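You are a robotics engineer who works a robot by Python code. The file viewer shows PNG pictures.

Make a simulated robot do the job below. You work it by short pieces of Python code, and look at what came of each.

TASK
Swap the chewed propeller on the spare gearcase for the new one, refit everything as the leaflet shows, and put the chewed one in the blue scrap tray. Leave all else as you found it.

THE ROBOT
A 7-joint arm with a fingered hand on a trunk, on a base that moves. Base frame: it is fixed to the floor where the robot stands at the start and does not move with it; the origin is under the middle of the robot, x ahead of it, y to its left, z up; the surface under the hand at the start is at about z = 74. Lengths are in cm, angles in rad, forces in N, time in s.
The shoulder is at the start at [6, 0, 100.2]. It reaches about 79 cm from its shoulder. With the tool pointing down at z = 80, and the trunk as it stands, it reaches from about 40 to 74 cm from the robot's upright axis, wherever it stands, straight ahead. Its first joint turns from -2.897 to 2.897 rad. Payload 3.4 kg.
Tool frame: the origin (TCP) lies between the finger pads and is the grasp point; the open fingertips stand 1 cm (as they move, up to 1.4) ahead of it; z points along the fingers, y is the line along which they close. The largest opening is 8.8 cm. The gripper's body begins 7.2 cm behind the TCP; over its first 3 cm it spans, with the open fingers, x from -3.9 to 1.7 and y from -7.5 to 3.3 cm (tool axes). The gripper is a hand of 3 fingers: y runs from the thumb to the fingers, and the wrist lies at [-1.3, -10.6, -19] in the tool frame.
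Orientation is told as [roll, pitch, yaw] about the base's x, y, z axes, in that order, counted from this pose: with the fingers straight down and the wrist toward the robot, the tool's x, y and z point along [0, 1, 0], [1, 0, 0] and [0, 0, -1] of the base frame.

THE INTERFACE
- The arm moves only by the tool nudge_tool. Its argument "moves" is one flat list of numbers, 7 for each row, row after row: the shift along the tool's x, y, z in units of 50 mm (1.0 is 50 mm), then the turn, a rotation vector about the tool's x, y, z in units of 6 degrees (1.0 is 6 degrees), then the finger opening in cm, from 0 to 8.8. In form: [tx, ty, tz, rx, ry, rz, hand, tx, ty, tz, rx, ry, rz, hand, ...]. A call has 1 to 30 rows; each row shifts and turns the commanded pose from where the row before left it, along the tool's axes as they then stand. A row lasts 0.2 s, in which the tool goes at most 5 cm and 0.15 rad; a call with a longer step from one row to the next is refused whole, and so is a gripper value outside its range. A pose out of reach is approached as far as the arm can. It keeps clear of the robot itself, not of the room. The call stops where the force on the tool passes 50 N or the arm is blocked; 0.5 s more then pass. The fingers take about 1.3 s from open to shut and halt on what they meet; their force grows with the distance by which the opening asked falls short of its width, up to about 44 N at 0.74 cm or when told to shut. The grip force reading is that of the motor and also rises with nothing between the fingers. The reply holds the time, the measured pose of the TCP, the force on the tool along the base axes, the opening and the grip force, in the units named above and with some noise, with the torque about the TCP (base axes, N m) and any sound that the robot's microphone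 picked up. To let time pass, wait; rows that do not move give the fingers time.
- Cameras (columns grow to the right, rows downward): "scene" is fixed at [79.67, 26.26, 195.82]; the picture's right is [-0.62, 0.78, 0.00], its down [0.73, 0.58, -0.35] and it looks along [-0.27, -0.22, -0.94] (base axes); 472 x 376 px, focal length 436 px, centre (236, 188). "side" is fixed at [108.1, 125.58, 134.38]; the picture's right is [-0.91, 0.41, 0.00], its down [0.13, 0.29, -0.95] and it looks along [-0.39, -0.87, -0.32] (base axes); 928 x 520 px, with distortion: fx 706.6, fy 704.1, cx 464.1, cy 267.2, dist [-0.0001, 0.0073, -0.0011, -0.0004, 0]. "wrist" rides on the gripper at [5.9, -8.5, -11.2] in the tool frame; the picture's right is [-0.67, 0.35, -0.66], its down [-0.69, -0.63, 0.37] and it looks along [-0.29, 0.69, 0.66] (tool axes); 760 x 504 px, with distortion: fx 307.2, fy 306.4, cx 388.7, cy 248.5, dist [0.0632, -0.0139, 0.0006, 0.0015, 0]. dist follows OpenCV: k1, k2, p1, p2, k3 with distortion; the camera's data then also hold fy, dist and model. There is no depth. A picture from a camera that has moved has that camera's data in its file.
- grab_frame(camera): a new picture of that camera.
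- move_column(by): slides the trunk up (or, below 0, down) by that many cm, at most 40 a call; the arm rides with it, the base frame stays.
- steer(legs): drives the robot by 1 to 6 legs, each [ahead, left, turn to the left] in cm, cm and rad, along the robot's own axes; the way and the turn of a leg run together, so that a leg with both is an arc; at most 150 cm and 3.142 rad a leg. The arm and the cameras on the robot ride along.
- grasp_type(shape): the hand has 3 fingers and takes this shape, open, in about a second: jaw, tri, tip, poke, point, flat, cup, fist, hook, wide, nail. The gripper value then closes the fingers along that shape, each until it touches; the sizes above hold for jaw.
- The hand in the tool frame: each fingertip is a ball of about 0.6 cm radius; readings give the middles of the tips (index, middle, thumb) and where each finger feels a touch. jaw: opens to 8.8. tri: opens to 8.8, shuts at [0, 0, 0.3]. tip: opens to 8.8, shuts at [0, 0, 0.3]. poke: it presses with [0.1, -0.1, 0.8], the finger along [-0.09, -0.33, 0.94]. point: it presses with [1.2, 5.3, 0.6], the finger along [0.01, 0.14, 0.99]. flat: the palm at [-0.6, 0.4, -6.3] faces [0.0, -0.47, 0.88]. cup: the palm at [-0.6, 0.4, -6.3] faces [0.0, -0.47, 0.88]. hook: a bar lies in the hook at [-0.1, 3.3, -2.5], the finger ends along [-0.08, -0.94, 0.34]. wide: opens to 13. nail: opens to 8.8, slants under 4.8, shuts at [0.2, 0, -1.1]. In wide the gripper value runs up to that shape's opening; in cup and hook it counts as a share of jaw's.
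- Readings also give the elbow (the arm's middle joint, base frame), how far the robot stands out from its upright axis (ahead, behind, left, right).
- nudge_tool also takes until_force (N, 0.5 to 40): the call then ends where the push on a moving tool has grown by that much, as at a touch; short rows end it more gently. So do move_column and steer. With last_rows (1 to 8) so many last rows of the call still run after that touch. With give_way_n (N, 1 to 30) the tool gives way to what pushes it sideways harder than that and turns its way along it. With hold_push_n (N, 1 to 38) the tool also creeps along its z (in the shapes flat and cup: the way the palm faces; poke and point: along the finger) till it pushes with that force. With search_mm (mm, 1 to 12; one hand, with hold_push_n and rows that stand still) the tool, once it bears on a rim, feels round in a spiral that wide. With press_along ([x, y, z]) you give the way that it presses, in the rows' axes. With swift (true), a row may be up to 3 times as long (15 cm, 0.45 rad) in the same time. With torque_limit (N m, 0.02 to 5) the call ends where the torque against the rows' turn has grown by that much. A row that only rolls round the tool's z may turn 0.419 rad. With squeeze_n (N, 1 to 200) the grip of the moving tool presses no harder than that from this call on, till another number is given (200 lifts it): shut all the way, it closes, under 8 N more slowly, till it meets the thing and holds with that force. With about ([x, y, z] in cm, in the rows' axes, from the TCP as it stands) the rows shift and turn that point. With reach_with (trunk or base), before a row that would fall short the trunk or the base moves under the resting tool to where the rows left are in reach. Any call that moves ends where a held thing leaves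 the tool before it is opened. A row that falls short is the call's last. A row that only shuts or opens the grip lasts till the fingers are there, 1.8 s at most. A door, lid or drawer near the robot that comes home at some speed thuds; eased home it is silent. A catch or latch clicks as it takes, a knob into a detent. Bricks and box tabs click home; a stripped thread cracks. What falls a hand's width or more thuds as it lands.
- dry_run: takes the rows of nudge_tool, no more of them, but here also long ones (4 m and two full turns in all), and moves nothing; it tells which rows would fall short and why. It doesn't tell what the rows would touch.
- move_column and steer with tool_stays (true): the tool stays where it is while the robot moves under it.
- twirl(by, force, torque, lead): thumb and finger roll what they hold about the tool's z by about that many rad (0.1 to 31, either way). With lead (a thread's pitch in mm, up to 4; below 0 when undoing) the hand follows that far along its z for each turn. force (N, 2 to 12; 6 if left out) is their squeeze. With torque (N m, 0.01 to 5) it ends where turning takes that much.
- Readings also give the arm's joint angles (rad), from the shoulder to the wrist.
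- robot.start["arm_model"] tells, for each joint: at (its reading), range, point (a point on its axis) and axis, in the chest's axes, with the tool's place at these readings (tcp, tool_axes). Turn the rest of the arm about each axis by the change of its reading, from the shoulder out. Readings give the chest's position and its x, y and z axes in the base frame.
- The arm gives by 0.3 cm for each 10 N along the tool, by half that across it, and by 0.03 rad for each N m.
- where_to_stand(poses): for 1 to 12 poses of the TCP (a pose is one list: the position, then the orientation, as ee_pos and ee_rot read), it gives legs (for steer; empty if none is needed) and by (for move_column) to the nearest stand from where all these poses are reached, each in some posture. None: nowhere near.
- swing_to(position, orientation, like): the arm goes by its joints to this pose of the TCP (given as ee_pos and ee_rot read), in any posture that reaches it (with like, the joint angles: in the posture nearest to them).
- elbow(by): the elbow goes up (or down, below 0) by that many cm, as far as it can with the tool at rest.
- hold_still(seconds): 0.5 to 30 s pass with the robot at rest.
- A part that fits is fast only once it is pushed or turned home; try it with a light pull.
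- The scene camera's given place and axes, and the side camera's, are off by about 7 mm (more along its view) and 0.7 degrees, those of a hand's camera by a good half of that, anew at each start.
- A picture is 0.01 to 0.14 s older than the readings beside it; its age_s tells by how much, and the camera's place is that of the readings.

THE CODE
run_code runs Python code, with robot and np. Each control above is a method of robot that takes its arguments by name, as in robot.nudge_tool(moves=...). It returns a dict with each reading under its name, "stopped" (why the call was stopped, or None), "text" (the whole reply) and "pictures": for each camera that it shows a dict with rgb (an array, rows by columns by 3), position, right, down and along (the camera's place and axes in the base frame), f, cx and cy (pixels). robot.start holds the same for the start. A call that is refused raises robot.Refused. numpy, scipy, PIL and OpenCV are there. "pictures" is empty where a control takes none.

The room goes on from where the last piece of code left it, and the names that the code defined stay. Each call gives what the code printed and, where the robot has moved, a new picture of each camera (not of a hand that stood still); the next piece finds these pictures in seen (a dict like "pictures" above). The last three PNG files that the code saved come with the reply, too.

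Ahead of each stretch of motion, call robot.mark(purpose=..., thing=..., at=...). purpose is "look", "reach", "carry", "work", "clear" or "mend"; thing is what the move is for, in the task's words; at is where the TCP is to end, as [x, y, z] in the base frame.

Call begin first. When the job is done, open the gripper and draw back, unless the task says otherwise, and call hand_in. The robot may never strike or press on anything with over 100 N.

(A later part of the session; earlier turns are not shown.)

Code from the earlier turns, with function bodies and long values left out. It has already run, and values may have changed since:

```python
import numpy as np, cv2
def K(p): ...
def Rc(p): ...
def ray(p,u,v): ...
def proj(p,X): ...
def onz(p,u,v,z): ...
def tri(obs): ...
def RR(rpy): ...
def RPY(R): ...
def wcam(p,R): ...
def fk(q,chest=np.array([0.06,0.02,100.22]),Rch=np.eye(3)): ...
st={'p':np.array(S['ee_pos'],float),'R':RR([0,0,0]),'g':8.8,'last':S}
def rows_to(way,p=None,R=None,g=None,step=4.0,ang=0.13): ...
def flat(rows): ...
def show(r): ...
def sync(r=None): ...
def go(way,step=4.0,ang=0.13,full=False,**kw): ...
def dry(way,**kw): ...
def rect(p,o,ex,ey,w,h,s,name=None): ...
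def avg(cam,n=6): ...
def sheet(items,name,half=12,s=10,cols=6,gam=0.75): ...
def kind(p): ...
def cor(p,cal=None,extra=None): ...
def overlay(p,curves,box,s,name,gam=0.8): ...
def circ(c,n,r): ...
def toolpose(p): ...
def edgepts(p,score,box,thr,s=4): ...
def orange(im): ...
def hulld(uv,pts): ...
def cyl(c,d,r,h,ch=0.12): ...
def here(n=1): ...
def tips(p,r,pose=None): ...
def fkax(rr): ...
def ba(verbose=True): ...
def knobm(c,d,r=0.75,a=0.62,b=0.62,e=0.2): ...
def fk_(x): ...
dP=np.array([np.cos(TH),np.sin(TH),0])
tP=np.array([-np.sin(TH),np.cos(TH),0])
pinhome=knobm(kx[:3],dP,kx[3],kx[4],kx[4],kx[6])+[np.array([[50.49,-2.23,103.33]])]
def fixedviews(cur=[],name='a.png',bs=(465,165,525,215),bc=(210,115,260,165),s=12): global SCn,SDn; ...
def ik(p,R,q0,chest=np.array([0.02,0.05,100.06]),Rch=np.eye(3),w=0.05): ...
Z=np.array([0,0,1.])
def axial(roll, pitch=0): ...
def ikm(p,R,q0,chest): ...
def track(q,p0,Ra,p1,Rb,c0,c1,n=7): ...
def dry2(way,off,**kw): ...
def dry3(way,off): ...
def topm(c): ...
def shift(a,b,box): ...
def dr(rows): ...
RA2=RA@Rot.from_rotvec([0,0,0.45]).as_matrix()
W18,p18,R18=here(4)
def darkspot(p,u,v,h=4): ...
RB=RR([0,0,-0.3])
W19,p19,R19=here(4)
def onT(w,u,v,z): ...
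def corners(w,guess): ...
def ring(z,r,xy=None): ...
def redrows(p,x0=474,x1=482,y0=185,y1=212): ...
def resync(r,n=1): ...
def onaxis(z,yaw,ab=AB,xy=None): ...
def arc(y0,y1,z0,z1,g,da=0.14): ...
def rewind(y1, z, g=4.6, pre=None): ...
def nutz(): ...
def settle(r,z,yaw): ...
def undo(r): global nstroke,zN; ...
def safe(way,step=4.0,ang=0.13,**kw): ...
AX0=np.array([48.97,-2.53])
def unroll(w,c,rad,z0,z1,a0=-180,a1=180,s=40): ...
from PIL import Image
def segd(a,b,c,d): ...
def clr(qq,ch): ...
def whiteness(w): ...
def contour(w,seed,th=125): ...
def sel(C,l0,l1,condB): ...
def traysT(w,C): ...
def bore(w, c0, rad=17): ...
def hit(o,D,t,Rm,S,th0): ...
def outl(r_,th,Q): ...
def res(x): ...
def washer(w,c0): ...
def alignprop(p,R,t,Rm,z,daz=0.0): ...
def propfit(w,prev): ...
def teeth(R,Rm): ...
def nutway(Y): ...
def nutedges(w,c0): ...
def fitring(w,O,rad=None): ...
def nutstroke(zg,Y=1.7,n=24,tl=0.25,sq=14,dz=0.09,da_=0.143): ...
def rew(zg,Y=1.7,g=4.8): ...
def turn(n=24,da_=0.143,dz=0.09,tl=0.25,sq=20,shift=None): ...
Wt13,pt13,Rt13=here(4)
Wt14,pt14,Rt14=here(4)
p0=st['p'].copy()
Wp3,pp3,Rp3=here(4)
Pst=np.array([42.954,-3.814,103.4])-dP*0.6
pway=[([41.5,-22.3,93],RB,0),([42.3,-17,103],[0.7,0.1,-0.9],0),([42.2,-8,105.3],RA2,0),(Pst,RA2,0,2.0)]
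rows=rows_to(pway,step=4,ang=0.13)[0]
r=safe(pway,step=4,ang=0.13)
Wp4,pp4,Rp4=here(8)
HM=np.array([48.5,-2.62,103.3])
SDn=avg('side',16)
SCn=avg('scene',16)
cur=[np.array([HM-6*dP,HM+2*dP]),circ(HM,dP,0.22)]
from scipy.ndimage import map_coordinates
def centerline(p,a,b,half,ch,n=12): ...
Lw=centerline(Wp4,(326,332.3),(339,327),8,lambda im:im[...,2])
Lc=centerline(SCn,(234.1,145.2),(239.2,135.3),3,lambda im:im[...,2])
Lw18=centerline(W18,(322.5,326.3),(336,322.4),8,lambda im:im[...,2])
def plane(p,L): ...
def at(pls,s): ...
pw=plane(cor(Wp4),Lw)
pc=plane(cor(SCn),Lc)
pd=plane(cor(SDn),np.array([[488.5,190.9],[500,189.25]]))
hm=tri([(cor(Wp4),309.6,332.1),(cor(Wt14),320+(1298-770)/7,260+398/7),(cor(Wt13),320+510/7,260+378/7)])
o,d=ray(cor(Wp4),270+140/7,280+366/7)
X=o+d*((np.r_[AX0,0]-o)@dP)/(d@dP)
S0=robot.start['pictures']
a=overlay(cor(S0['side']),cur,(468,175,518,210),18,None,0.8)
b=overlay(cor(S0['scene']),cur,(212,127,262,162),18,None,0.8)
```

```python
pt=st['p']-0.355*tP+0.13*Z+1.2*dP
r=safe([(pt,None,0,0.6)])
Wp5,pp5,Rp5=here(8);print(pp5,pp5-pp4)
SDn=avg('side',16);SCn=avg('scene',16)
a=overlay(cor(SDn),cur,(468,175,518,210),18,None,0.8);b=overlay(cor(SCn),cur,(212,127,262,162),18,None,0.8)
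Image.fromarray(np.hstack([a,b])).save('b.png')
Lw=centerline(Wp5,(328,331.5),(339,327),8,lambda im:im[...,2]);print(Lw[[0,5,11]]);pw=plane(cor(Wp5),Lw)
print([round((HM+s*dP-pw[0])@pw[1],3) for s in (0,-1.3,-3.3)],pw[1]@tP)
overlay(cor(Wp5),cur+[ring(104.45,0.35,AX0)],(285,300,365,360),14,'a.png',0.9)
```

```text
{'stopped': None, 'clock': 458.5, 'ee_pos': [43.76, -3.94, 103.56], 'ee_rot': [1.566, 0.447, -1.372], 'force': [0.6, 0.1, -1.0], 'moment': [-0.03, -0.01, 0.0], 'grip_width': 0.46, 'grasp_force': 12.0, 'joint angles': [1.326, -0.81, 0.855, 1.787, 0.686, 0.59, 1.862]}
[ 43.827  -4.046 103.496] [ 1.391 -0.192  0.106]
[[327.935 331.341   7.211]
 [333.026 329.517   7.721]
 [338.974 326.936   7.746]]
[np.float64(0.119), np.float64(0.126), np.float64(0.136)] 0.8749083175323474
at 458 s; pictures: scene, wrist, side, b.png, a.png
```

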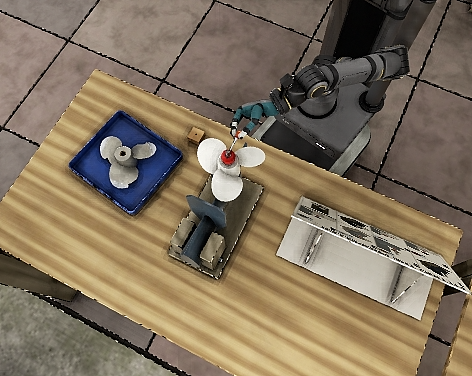

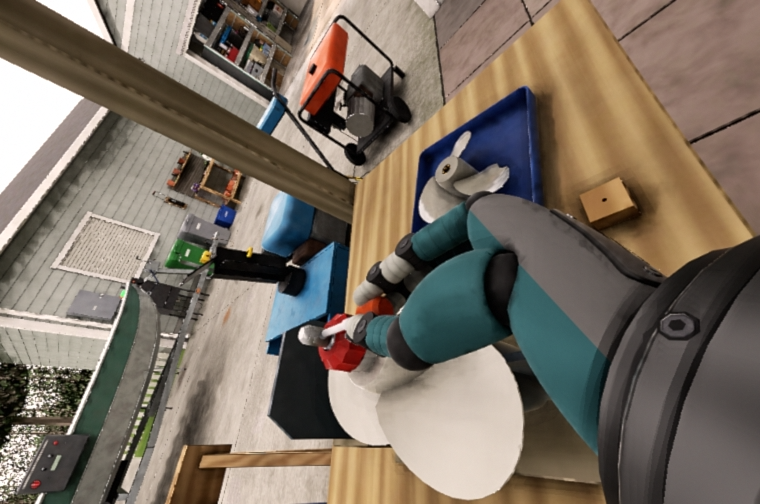

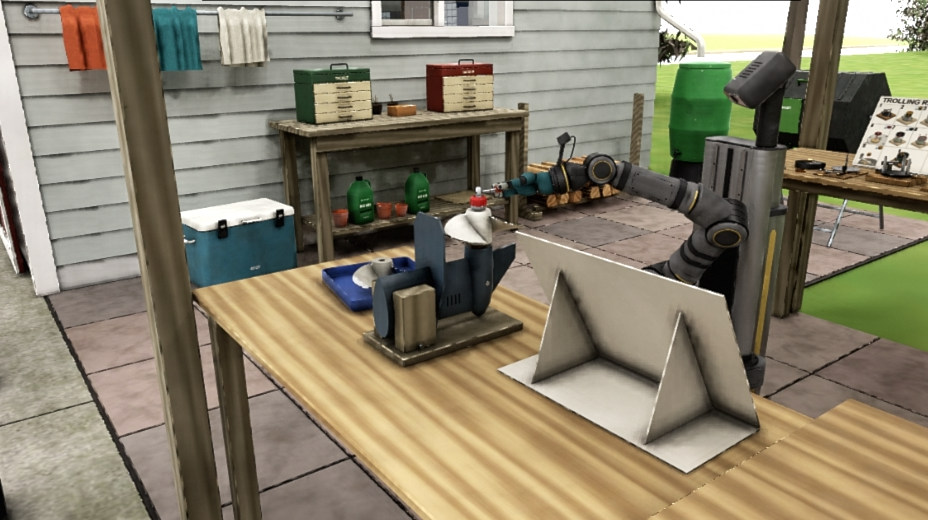

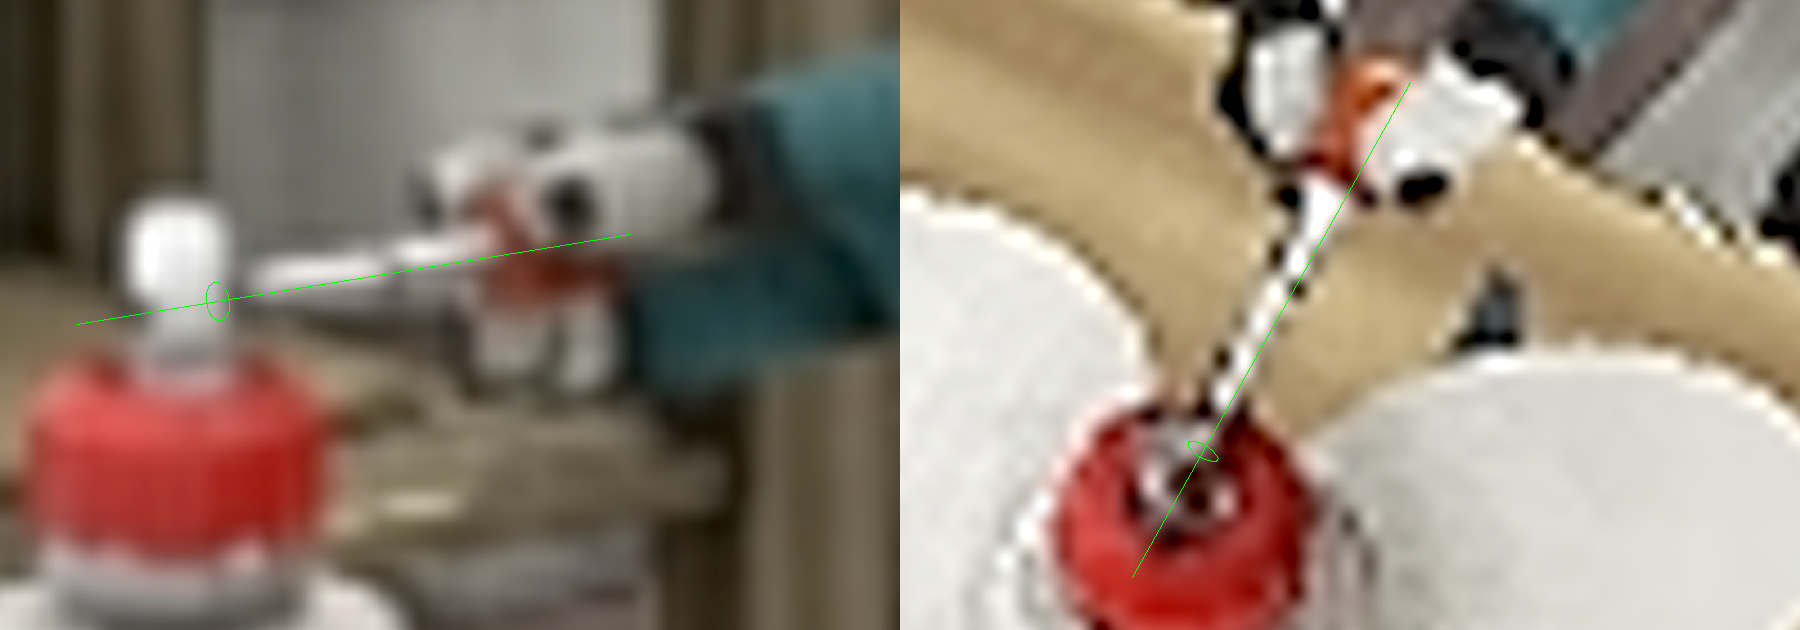

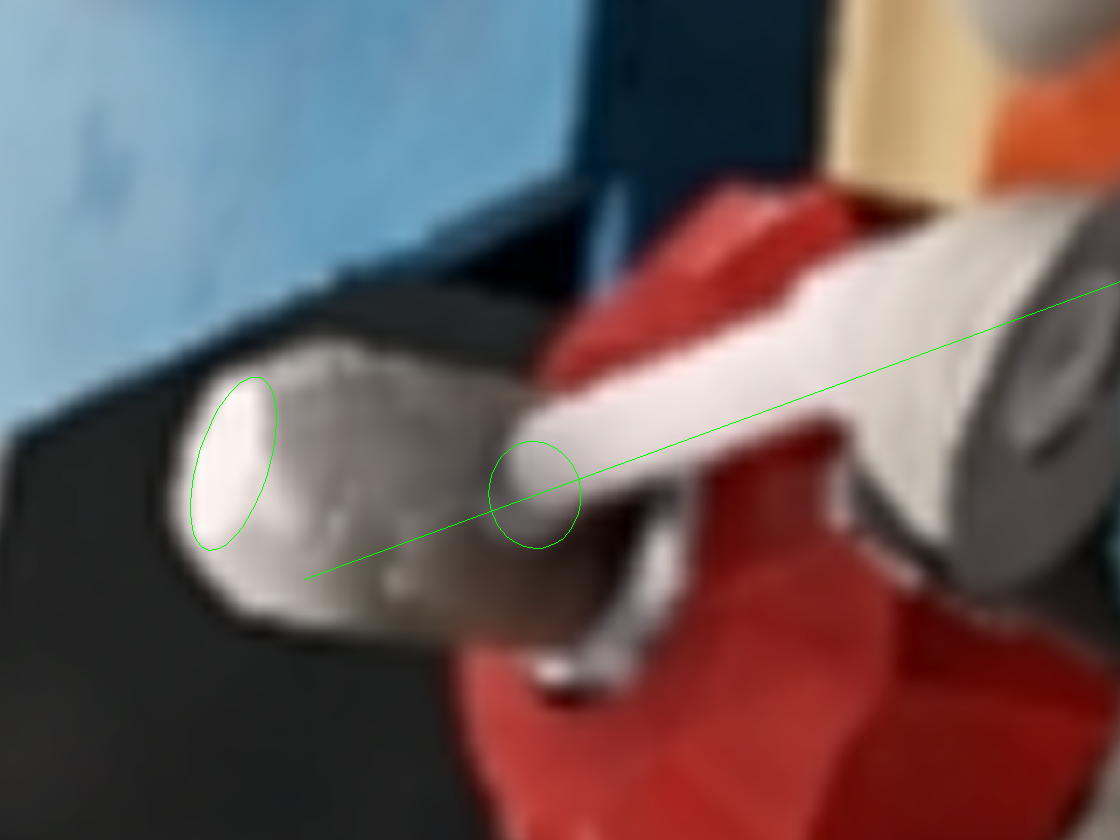

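```python
robot.mark(purpose='work',thing='cross pin',at=[46.0,-3.42,103.5])
pt=st['p']+0.025*tP-0.035*Z+0.1*dP
r=safe([(pt,None,0),(pt+2.4*dP,None,0,0.2)],until_force=3.5);print(r['text'])
Wp6,pp6,Rp6=here(8);print(pp6,(pp6-pp5)@dP)
SDn=avg('side',16);SCn=avg('scene',16)
a=overlay(cor(SDn),cur,(468,175,518,210),18,None,0.8);b=overlay(cor(SCn),cur,(212,127,262,162),18,None,0.8)
Image.fromarray(np.hstack([a,b])).save('b.png')
overlay(cor(Wp6),[],(295,280,405,370),10,'a.png',0.9)
```

```text
{'stopped': "stopped in row 9: the force on the tool changed by as much as was asked; the commanded pose now lies on the row's line, as far along as the tool got", 'clock': 460.8, 'ee_pos': [44.87, -3.65, 103.55], 'ee_rot': [1.566, 0.447, -1.372], 'force': [2.8, -0.1, 0.7], 'moment': [-0.02, 0.01, -0.02], 'grip_width': 0.48, 'grasp_force': 11.8, 'joint angles': [1.372, -0.796, 0.901, 1.751, 0.682, 0.583, 1.883]}
clock: 460.8
ee_pos: [44.87, -3.65, 103.55]
ee_rot: [1.566, 0.447, -1.372]
force: [2.8, -0.1, 0.7]
moment: [-0.02, 0.01, -0.02]
grip_width: 0.48
grasp_force: 11.8
shape: jaw
fingertips: [[0.5, 0.61, 0.39], [-0.88, 0.71, 0.31], [0.15, -1.07, 0.2]]
touch: [[0.3, 0.44, 0.42], [-0.68, 0.54, 0.3], [0.05, -0.71, 0.24]]
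joint angles: [1.372, -0.796, 0.901, 1.751, 0.682, 0.583, 1.883]
elbow: [-2.68, 12.32, 94.84]
joints allow a turn about the tool's z of: [2.269, -6.283]
trunk travel left (down, up): [-22.3, 36.7]
robot x, y, heading: [-7.98, -5.21, 0.002]
stands out: [54.2, 27.0, 26.3, 26.3]
chest position: [-7.78, -4.9, 74.97]
chest axes: [[1.0, -0.0003, 0.0002], [0.0003, 1.0, -0.0009], [-0.0002, 0.0009, 1.0]]
stopped in row 9: the force on the tool changed by as much as was asked; the commanded pose now lies on the row's line, as far along as the tool got
[ 45.009  -3.75  103.487] 1.217723589758257
at 461 s; pictures: scene, wrist, side, b.png, a.png
```

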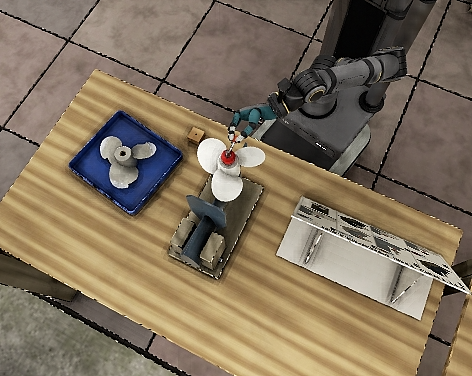

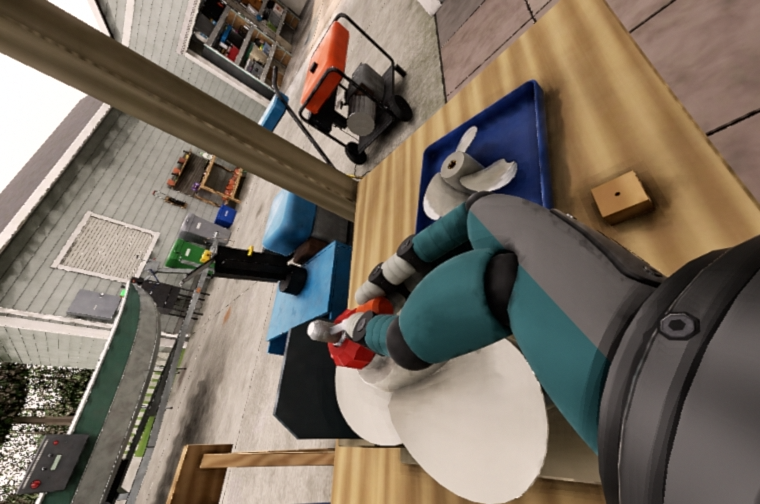

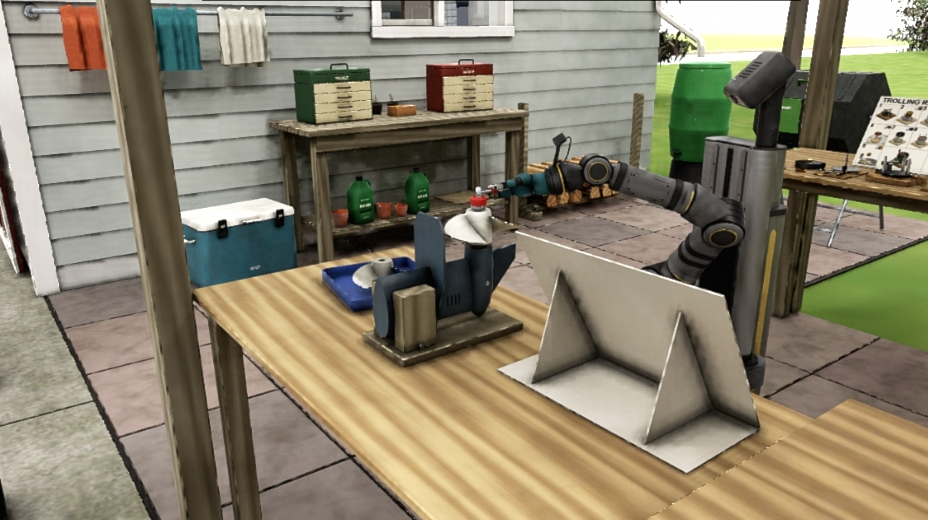

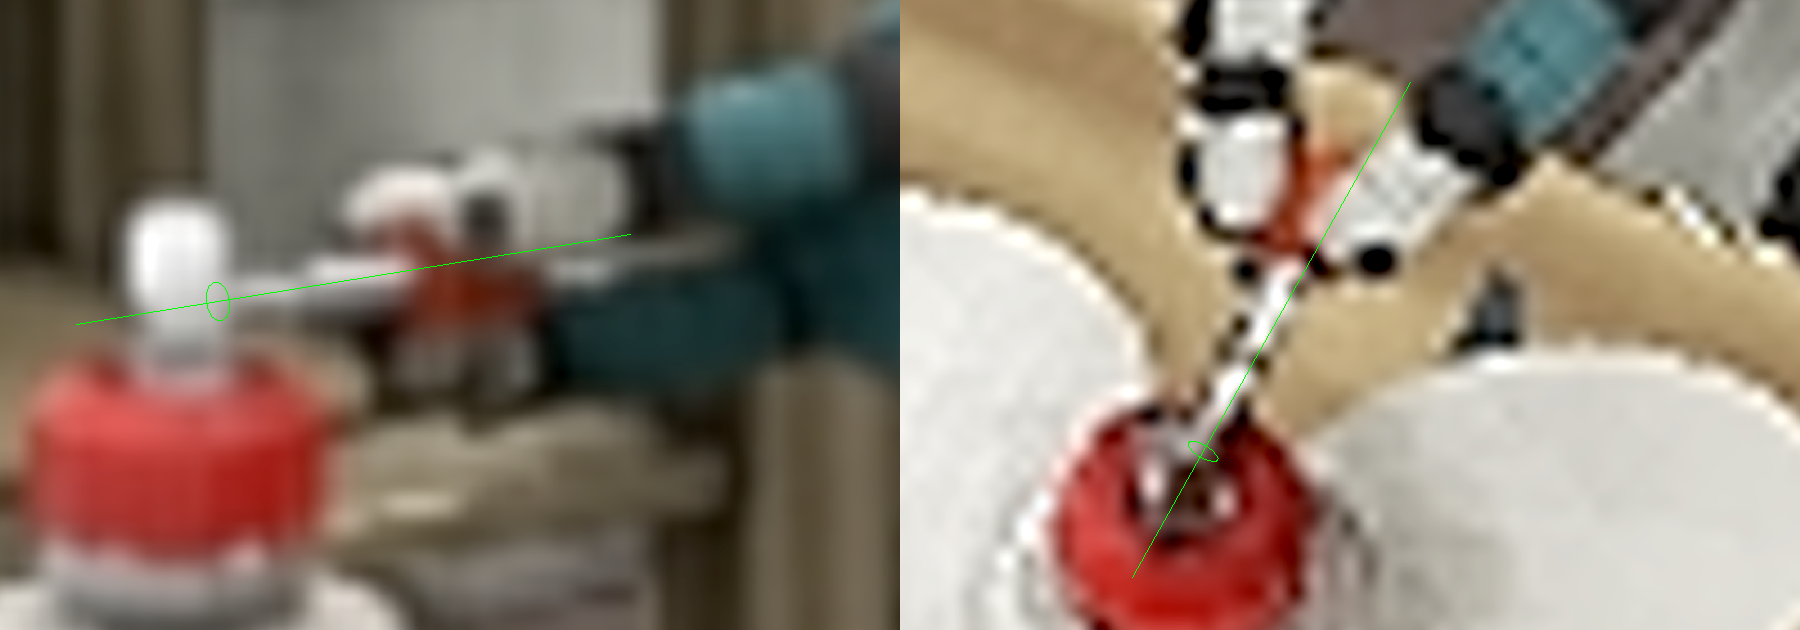

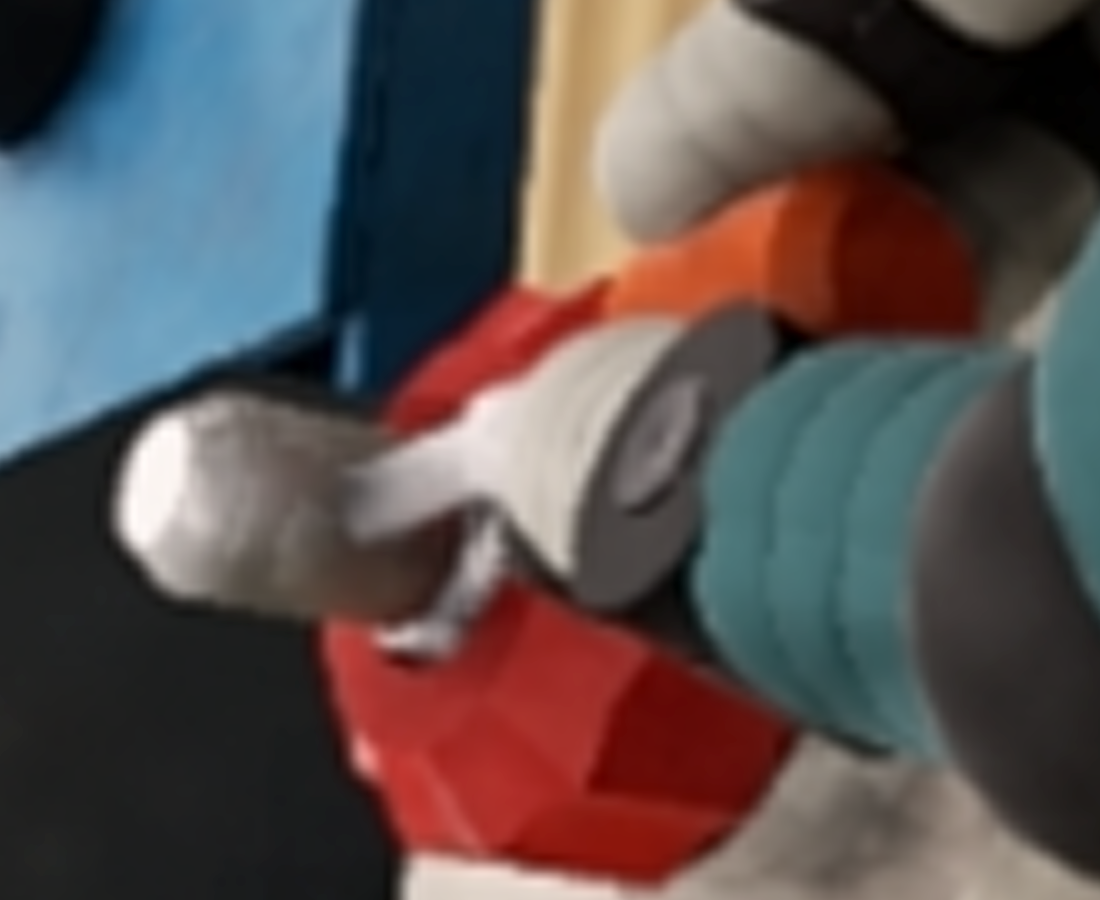

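```python
r=safe([(st['p'],None,0),(st['p']+1.5*dP-0.04*Z,None,0,0.15)],until_force=14,squeeze_n=22);print(r['text'])
Wp7,pp7,Rp7=here(8);print(pp7,(pp7-pp5)@dP)
SDn=avg('side',16);SCn=avg('scene',16)
a=overlay(cor(SDn),pinhome,(468,175,518,210),18,None,0.8);b=overlay(cor(SCn),pinhome,(212,127,262,162),18,None,0.8)
c=overlay(cor(S0['side']),pinhome,(468,175,518,210),18,None,0.8);d=overlay(cor(S0['scene']),pinhome,(212,127,262,162),18,None,0.8)
Image.fromarray(np.vstack([np.hstack([a,b]),np.hstack([c,d])])).save('b.png')
overlay(cor(Wp7),[],(295,280,405,370),10,'a.png',0.9)
```

```text
{'stopped': "stopped in row 12: the force on the tool changed by as much as was asked; the commanded pose now lies on the row's line, as far along as the tool got", 'clock': 463.8, 'ee_pos': [45.56, -3.38, 103.66], 'ee_rot': [1.567, 0.442, -1.368], 'force': [-5.7, 2.7, 3.5], 'moment': [0.0, 0.1, -0.02], 'grip_width': 0.46, 'grasp_force': 21.4, 'joint angles': [1.401, -0.787, 0.93, 1.721, 0.679, 0.586, 1.897]}
clock: 463.8
ee_pos: [45.56, -3.38, 103.66]
ee_rot: [1.567, 0.442, -1.368]
force: [-5.7, 2.7, 3.5]
moment: [0.0, 0.1, -0.02]
grip_width: 0.46
grasp_force: 21.4
shape: jaw
fingertips: [[0.48, -0.28, -0.07], [-0.92, 1.08, 0.34], [-0.11, -0.72, 0.09]]
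touch: [[0.32, 0.05, 0.35], [-0.77, 0.93, 0.45], [-0.07, -0.39, 0.13]]
joint angles: [1.401, -0.787, 0.93, 1.721, 0.679, 0.586, 1.897]
elbow: [-1.95, 12.17, 94.75]
joints allow a turn about the tool's z of: [2.269, -6.283]
trunk travel left (down, up): [-22.3, 36.7]
robot x, y, heading: [-7.97, -5.21, 0.002]
stands out: [54.7, 27.0, 26.3, 26.3]
chest position: [-8.0, -4.95, 74.97]
chest axes: [[1.0, -0.0002, 0.0016], [0.0002, 1.0, -0.0012], [-0.0016, 0.0012, 1.0]]
stopped in row 12: the force on the tool changed by as much as was asked; the commanded pose now lies on the row's line, as far along as the tool got
[ 45.616  -3.556 103.704] 1.851547922948994
at 464 s; pictures: scene, wrist, side, b.png, a.png
```

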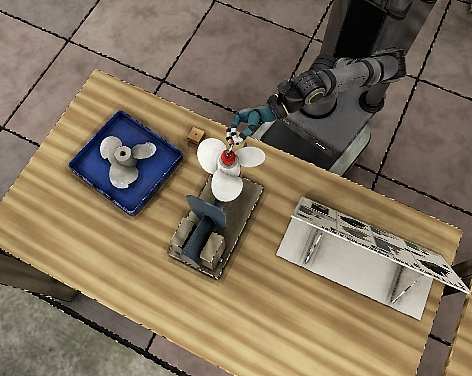

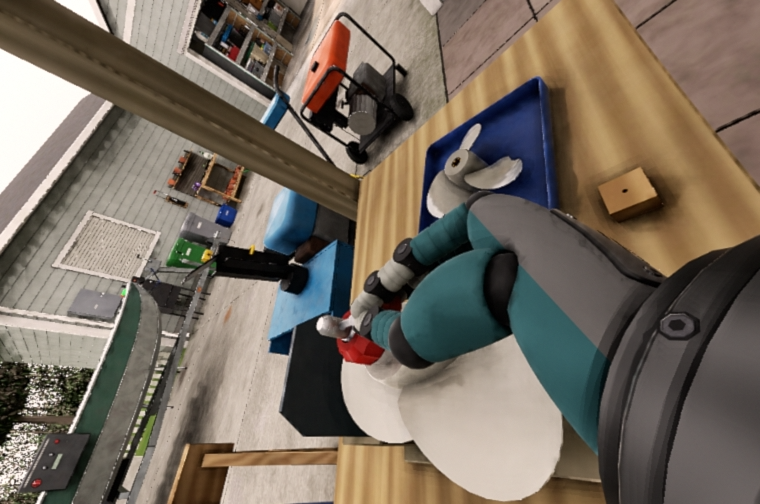

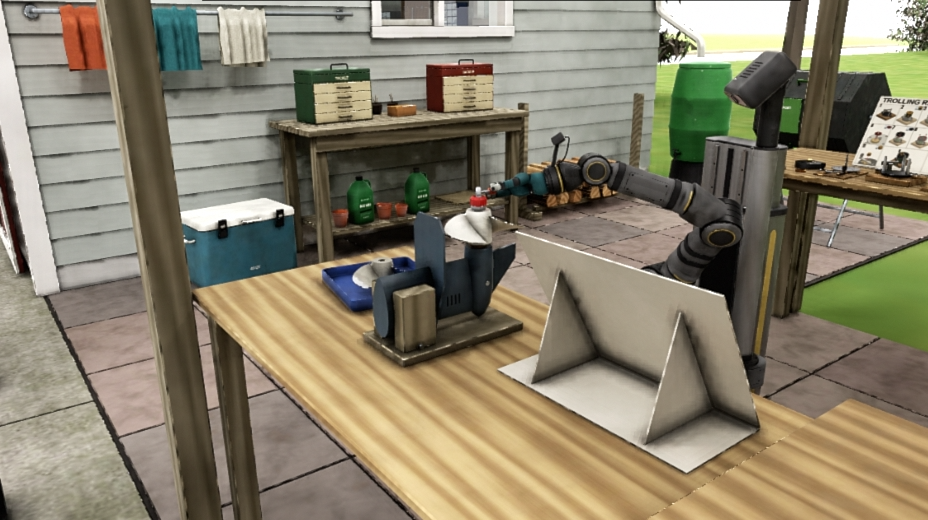

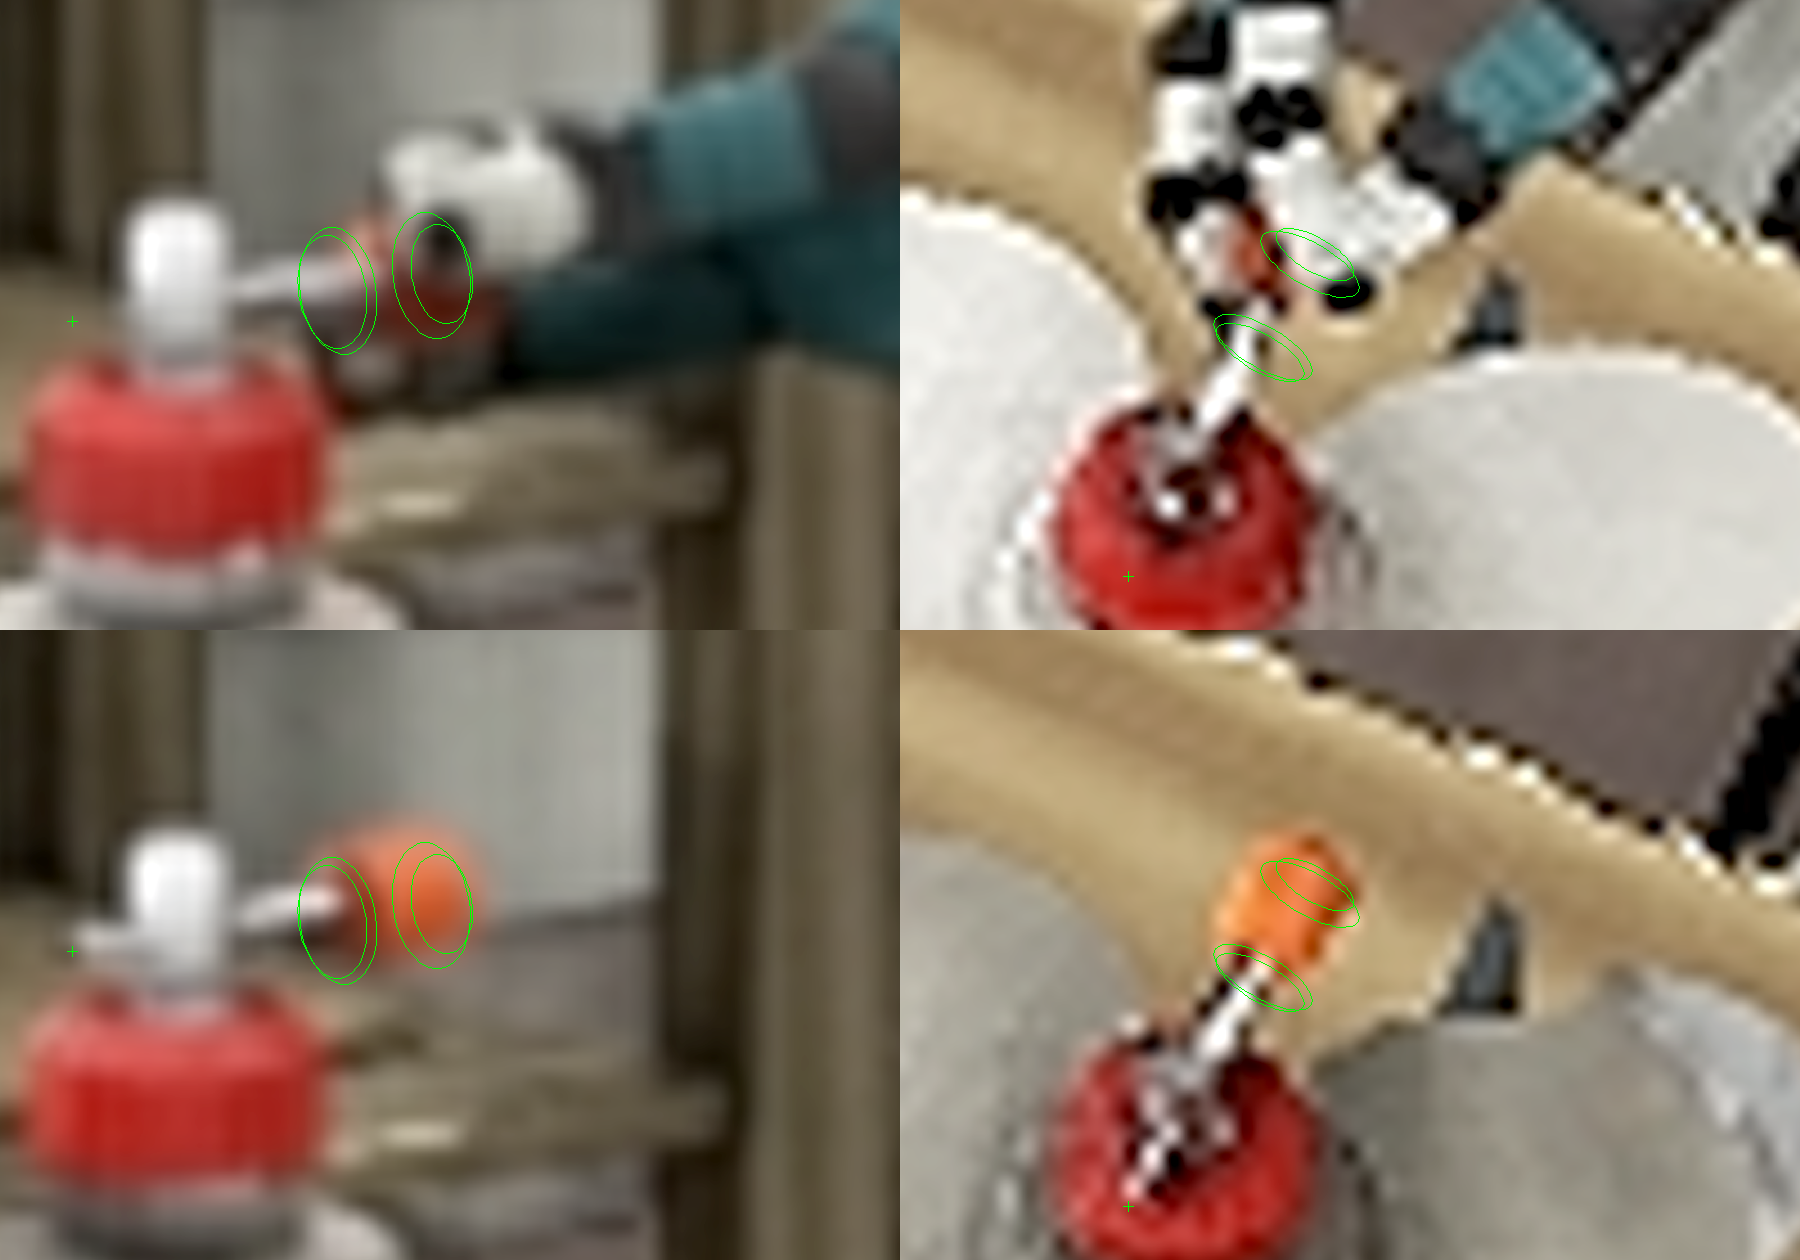

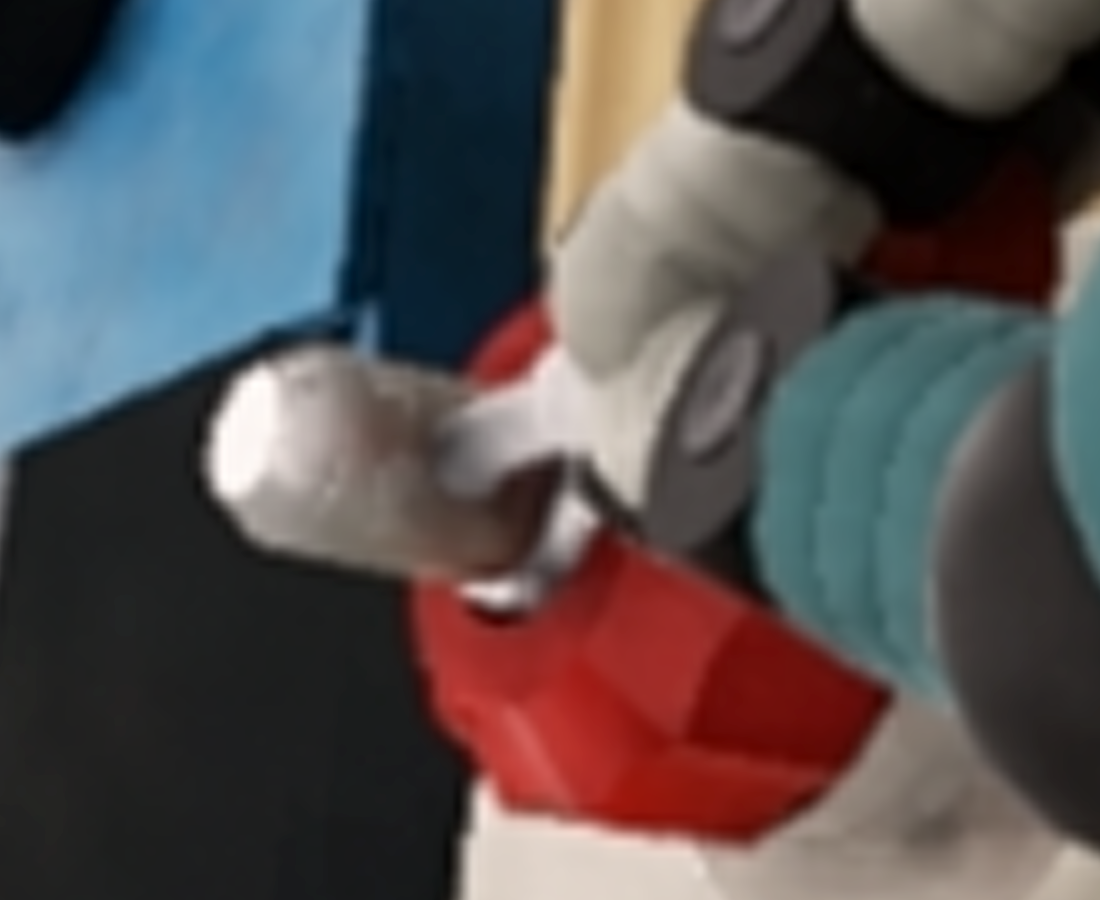

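```python
st['p']=np.array([45.58,-3.565,103.5]);st['R']=RR([1.566,0.447,-1.372])
p0=st['p'].copy();R0=st['R']
r=go([(None,None,2.4)],squeeze_n=20)
pb=p0-2.2*dP
r=safe([(pb,None,2.4,1.1),(pb+R0@[-0.15,0.62,0],None,2.4),(None,None,0)]);print(r['text'])
Wp8,pp8,Rp8=here(8);print(pp8)
SDn=avg('side',16);SCn=avg('scene',16)
a=overlay(cor(SDn),pinhome+tips(cor(SDn),r,(pp8,Rp8)),(468,175,518,210),18,None,0.8);b=overlay(cor(SCn),pinhome+tips(cor(SCn),r,(pp8,Rp8)),(212,127,262,162),18,None,0.8)
c=overlay(cor(S0['side']),pinhome,(468,175,518,210),18,None,0.8);d=overlay(cor(S0['scene']),pinhome,(212,127,262,162),18,None,0.8)
Image.fromarray(np.vstack([np.hstack([a,b]),np.hstack([c,d])])).save('b.png')
overlay(cor(Wp8),[],(295,280,405,370),10,'a.png',0.9)
for t in r['fingertips']:
    X=pp8+Rp8@t-HM;print('tip s,t,z',round(X@dP,2),round(X@tP,2),round(X[2],2))
```

```text
{'stopped': None, 'clock': 466.5, 'ee_pos': [45.5, -3.46, 103.69], 'ee_rot': [1.568, 0.448, -1.371], 'force': [-0.4, 0.3, 0.5], 'moment': [0.02, 0.02, -0.01], 'grip_width': 2.5, 'grasp_force': 0.1, 'joint angles': [1.401, -0.789, 0.927, 1.719, 0.677, 0.588, 1.899]}
{'stopped': None, 'clock': 469.2, 'ee_pos': [43.69, -4.52, 103.12], 'ee_rot': [1.57, 0.447, -1.368], 'force': [-2.4, 2.0, 1.3], 'moment': [-0.02, -0.03, 0.03], 'grip_width': 0.0, 'grasp_force': 5.2, 'joint angles': [1.307, -0.798, 0.85, 1.813, 0.684, 0.562, 1.847]}
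clock: 469.2
ee_pos: [43.69, -4.52, 103.12]
ee_rot: [1.57, 0.447, -1.368]
force: [-2.4, 2.0, 1.3]
moment: [-0.02, -0.03, 0.03]
grip_width: 0.0
grasp_force: 5.2
shape: jaw
fingertips: [[0.52, 0.08, 0.31], [-0.85, 0.13, 0.19], [0.01, -0.68, 0.15]]
joint angles: [1.307, -0.798, 0.85, 1.813, 0.684, 0.562, 1.847]
elbow: [-3.77, 12.27, 94.84]
joints allow a turn about the tool's z of: [2.269, -0.349]
trunk travel left (down, up): [-22.3, 36.7]
robot x, y, heading: [-7.98, -5.21, 0.002]
stands out: [52.7, 27.0, 26.3, 26.3]
chest position: [-7.96, -4.86, 74.91]
chest axes: [[1.0, -0.0002, 0.001], [0.0002, 1.0, -0.0011], [-0.001, 0.0011, 1.0]]
[ 43.788  -4.513 103.051]
tip s,t,z -4.69 -1.17 0.18
tip s,t,z -4.81 -0.62 -1.07
tip s,t,z -4.85 -0.26 0.05
at 469 s; pictures: scene, wrist, side, b.png, a.png
```

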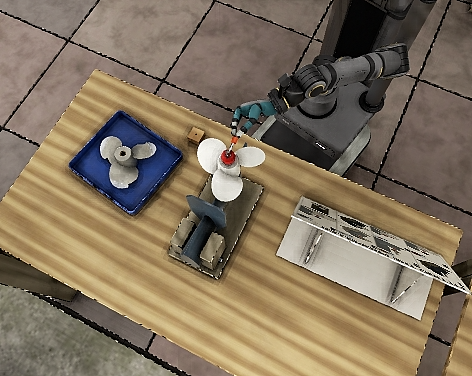

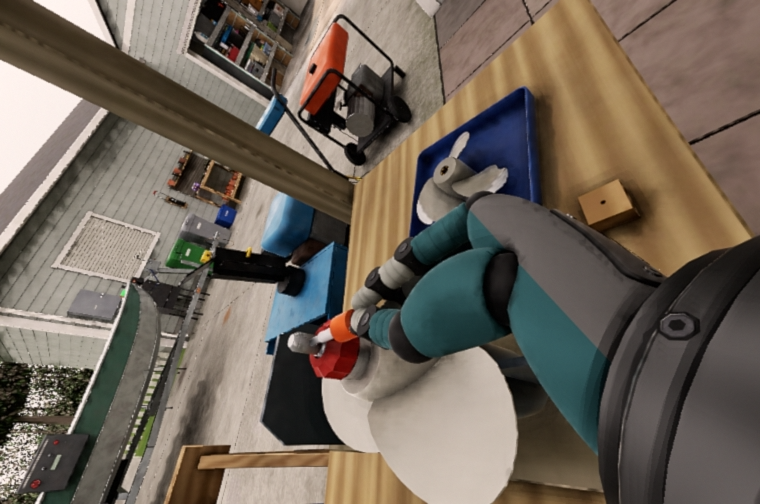

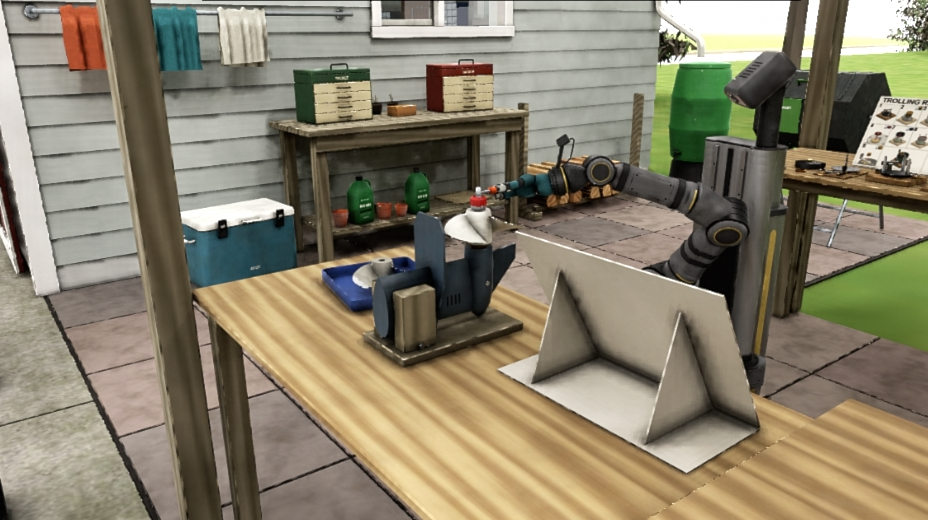

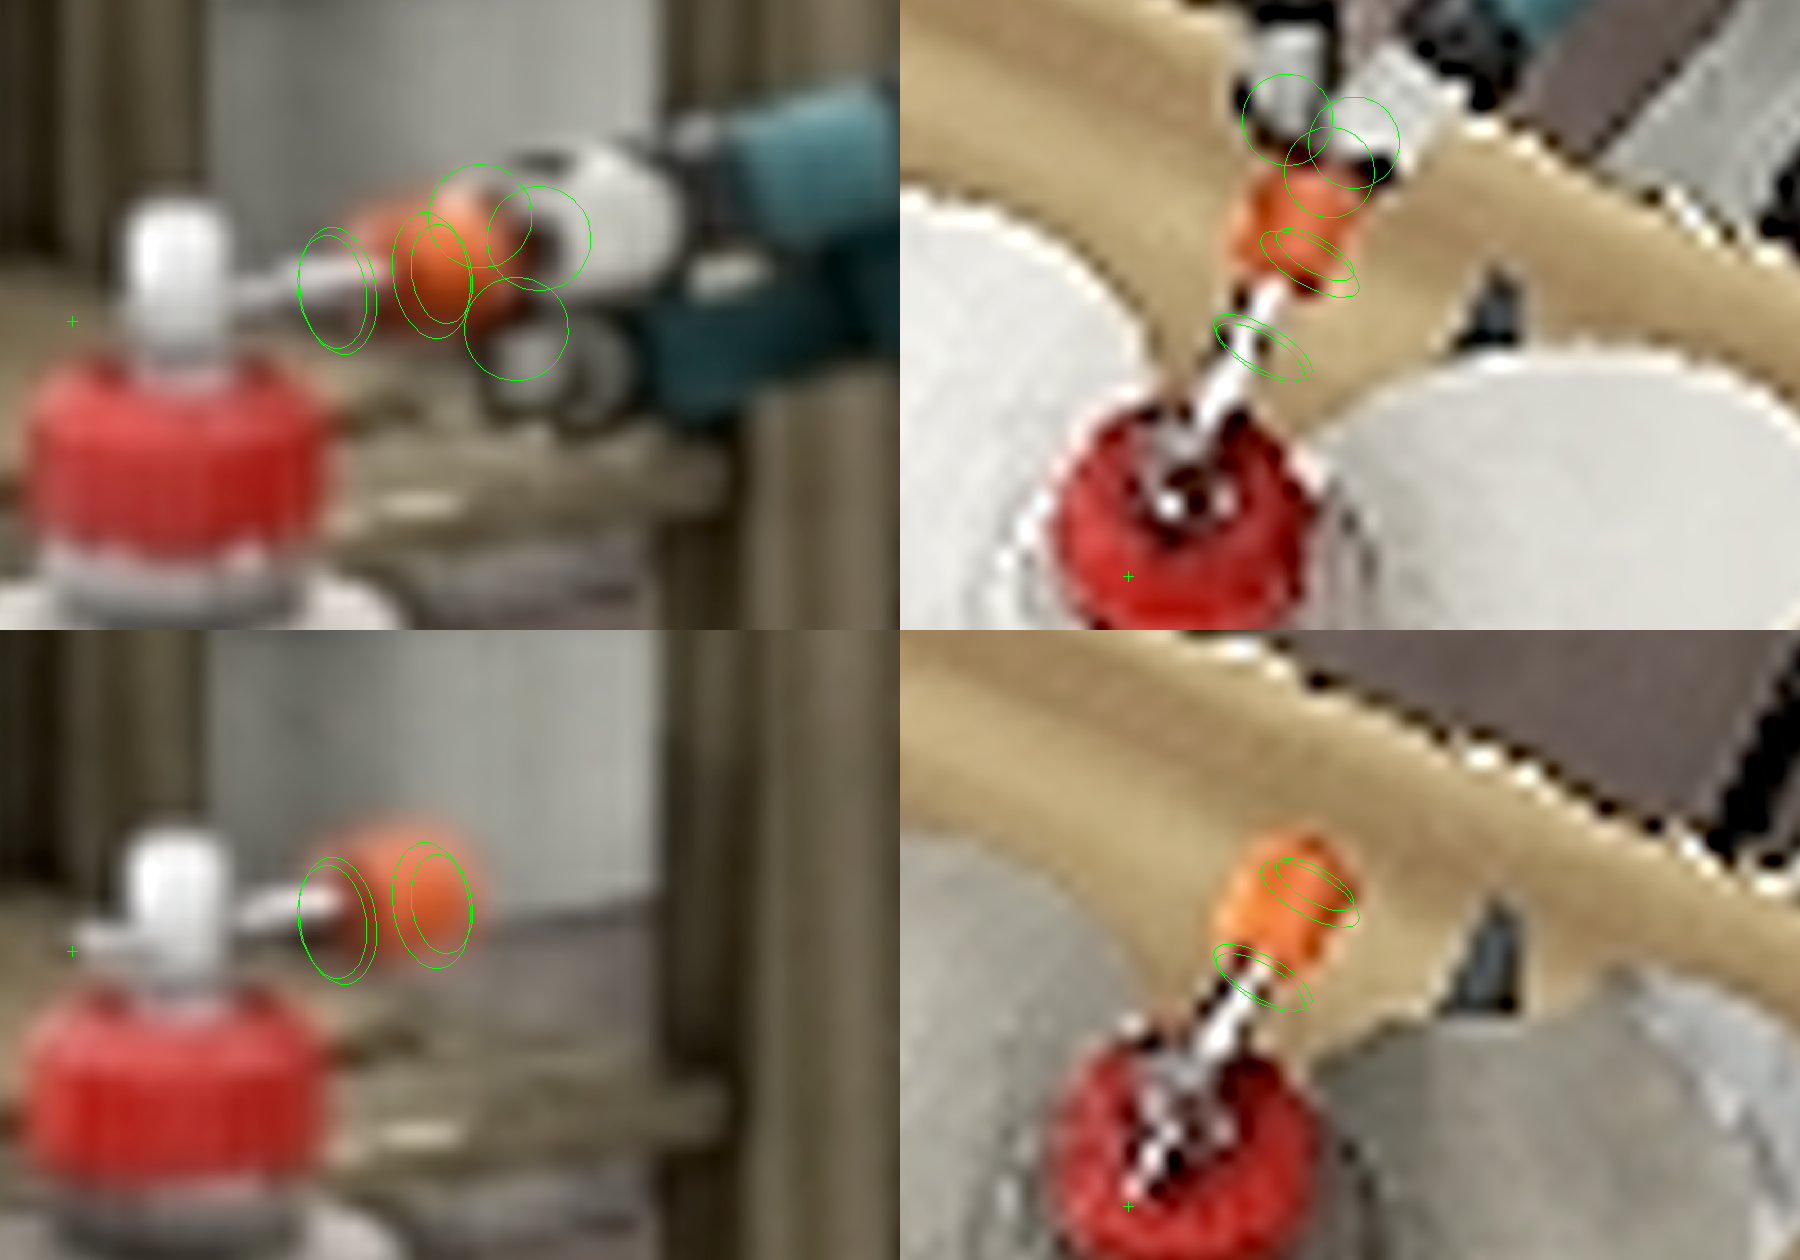

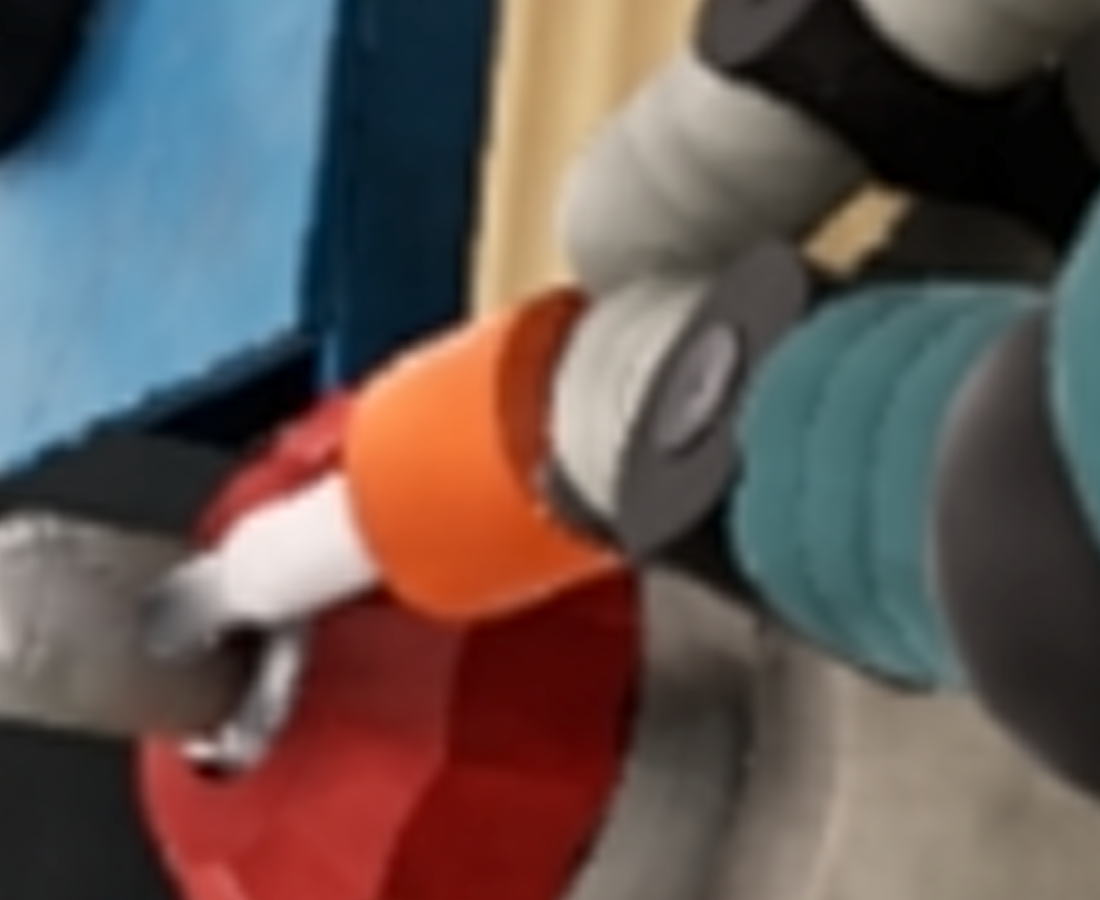

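```python
p0=st['p'].copy()
r=safe([(p0+0.15*dP+0.1*tP+0.03*Z,None,0),(p0+1.5*dP+0.14*tP+0.04*Z,None,0,0.15)],until_force=20);print(r['text'])
Wp9,pp9,Rp9=here(8);print(pp9,(pp9-pp8)@dP)
def pinviews(w):
    global SDn,SCn
    SDn=avg('side',16);SCn=avg('scene',16)
    a=overlay(cor(SDn),pinhome,(468,175,518,210),18,None,0.8);b=overlay(cor(SCn),pinhome,(212,127,262,162),18,None,0.8)
    c=overlay(cor(S0['side']),pinhome,(468,175,518,210),18,None,0.8);d=overlay(cor(S0['scene']),pinhome,(212,127,262,162),18,None,0.8)
    Image.fromarray(np.vstack([np.hstack([a,b]),np.hstack([c,d])])).save('b.png')
    overlay(cor(w),[],(285,280,395,370),10,'a.png',0.9)
pinviews(Wp9)
```

```text
{'stopped': "stopped in row 11: the force on the tool changed by as much as was asked; the commanded pose now lies on the row's line, as far along as the tool got", 'clock': 471.8, 'ee_pos': [44.14, -4.15, 103.19], 'ee_rot': [1.569, 0.446, -1.367], 'force': [-1.8, 0.1, 0.4], 'moment': [-0.01, 0.02, 0.02], 'grip_width': 0.0, 'grasp_force': 5.3, 'joint angles': [1.325, -0.794, 0.866, 1.794, 0.681, 0.567, 1.861]}
clock: 471.8
ee_pos: [44.14, -4.15, 103.19]
ee_rot: [1.569, 0.446, -1.367]
force: [-1.8, 0.1, 0.4]
moment: [-0.01, 0.02, 0.02]
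grip_width: 0.0
grasp_force: 5.3
shape: jaw
fingertips: [[0.38, 0.2, 0.29], [-0.89, 0.09, 0.26], [0.01, -0.68, 0.15]]
joint angles: [1.325, -0.794, 0.866, 1.794, 0.681, 0.567, 1.861]
elbow: [-3.37, 12.15, 94.86]
joints allow a turn about the tool's z of: [2.269, -0.349]
trunk travel left (down, up): [-22.3, 36.7]
robot x, y, heading: [-7.95, -5.21, 0.002]
stands out: [53.1, 27.0, 26.3, 26.3]
chest position: [-7.91, -4.86, 74.91]
chest axes: [[1.0, -0.0003, 0.0008], [0.0003, 1.0, -0.0011], [-0.0008, 0.0011, 1.0]]
stopped in row 11: the force on the tool changed by as much as was asked; the commanded pose now lies on the row's line, as far along as the tool got
[ 44.126  -4.398 103.209] 0.3542089180485784
at 472 s; pictures: scene, wrist, side, b.png, a.png
```

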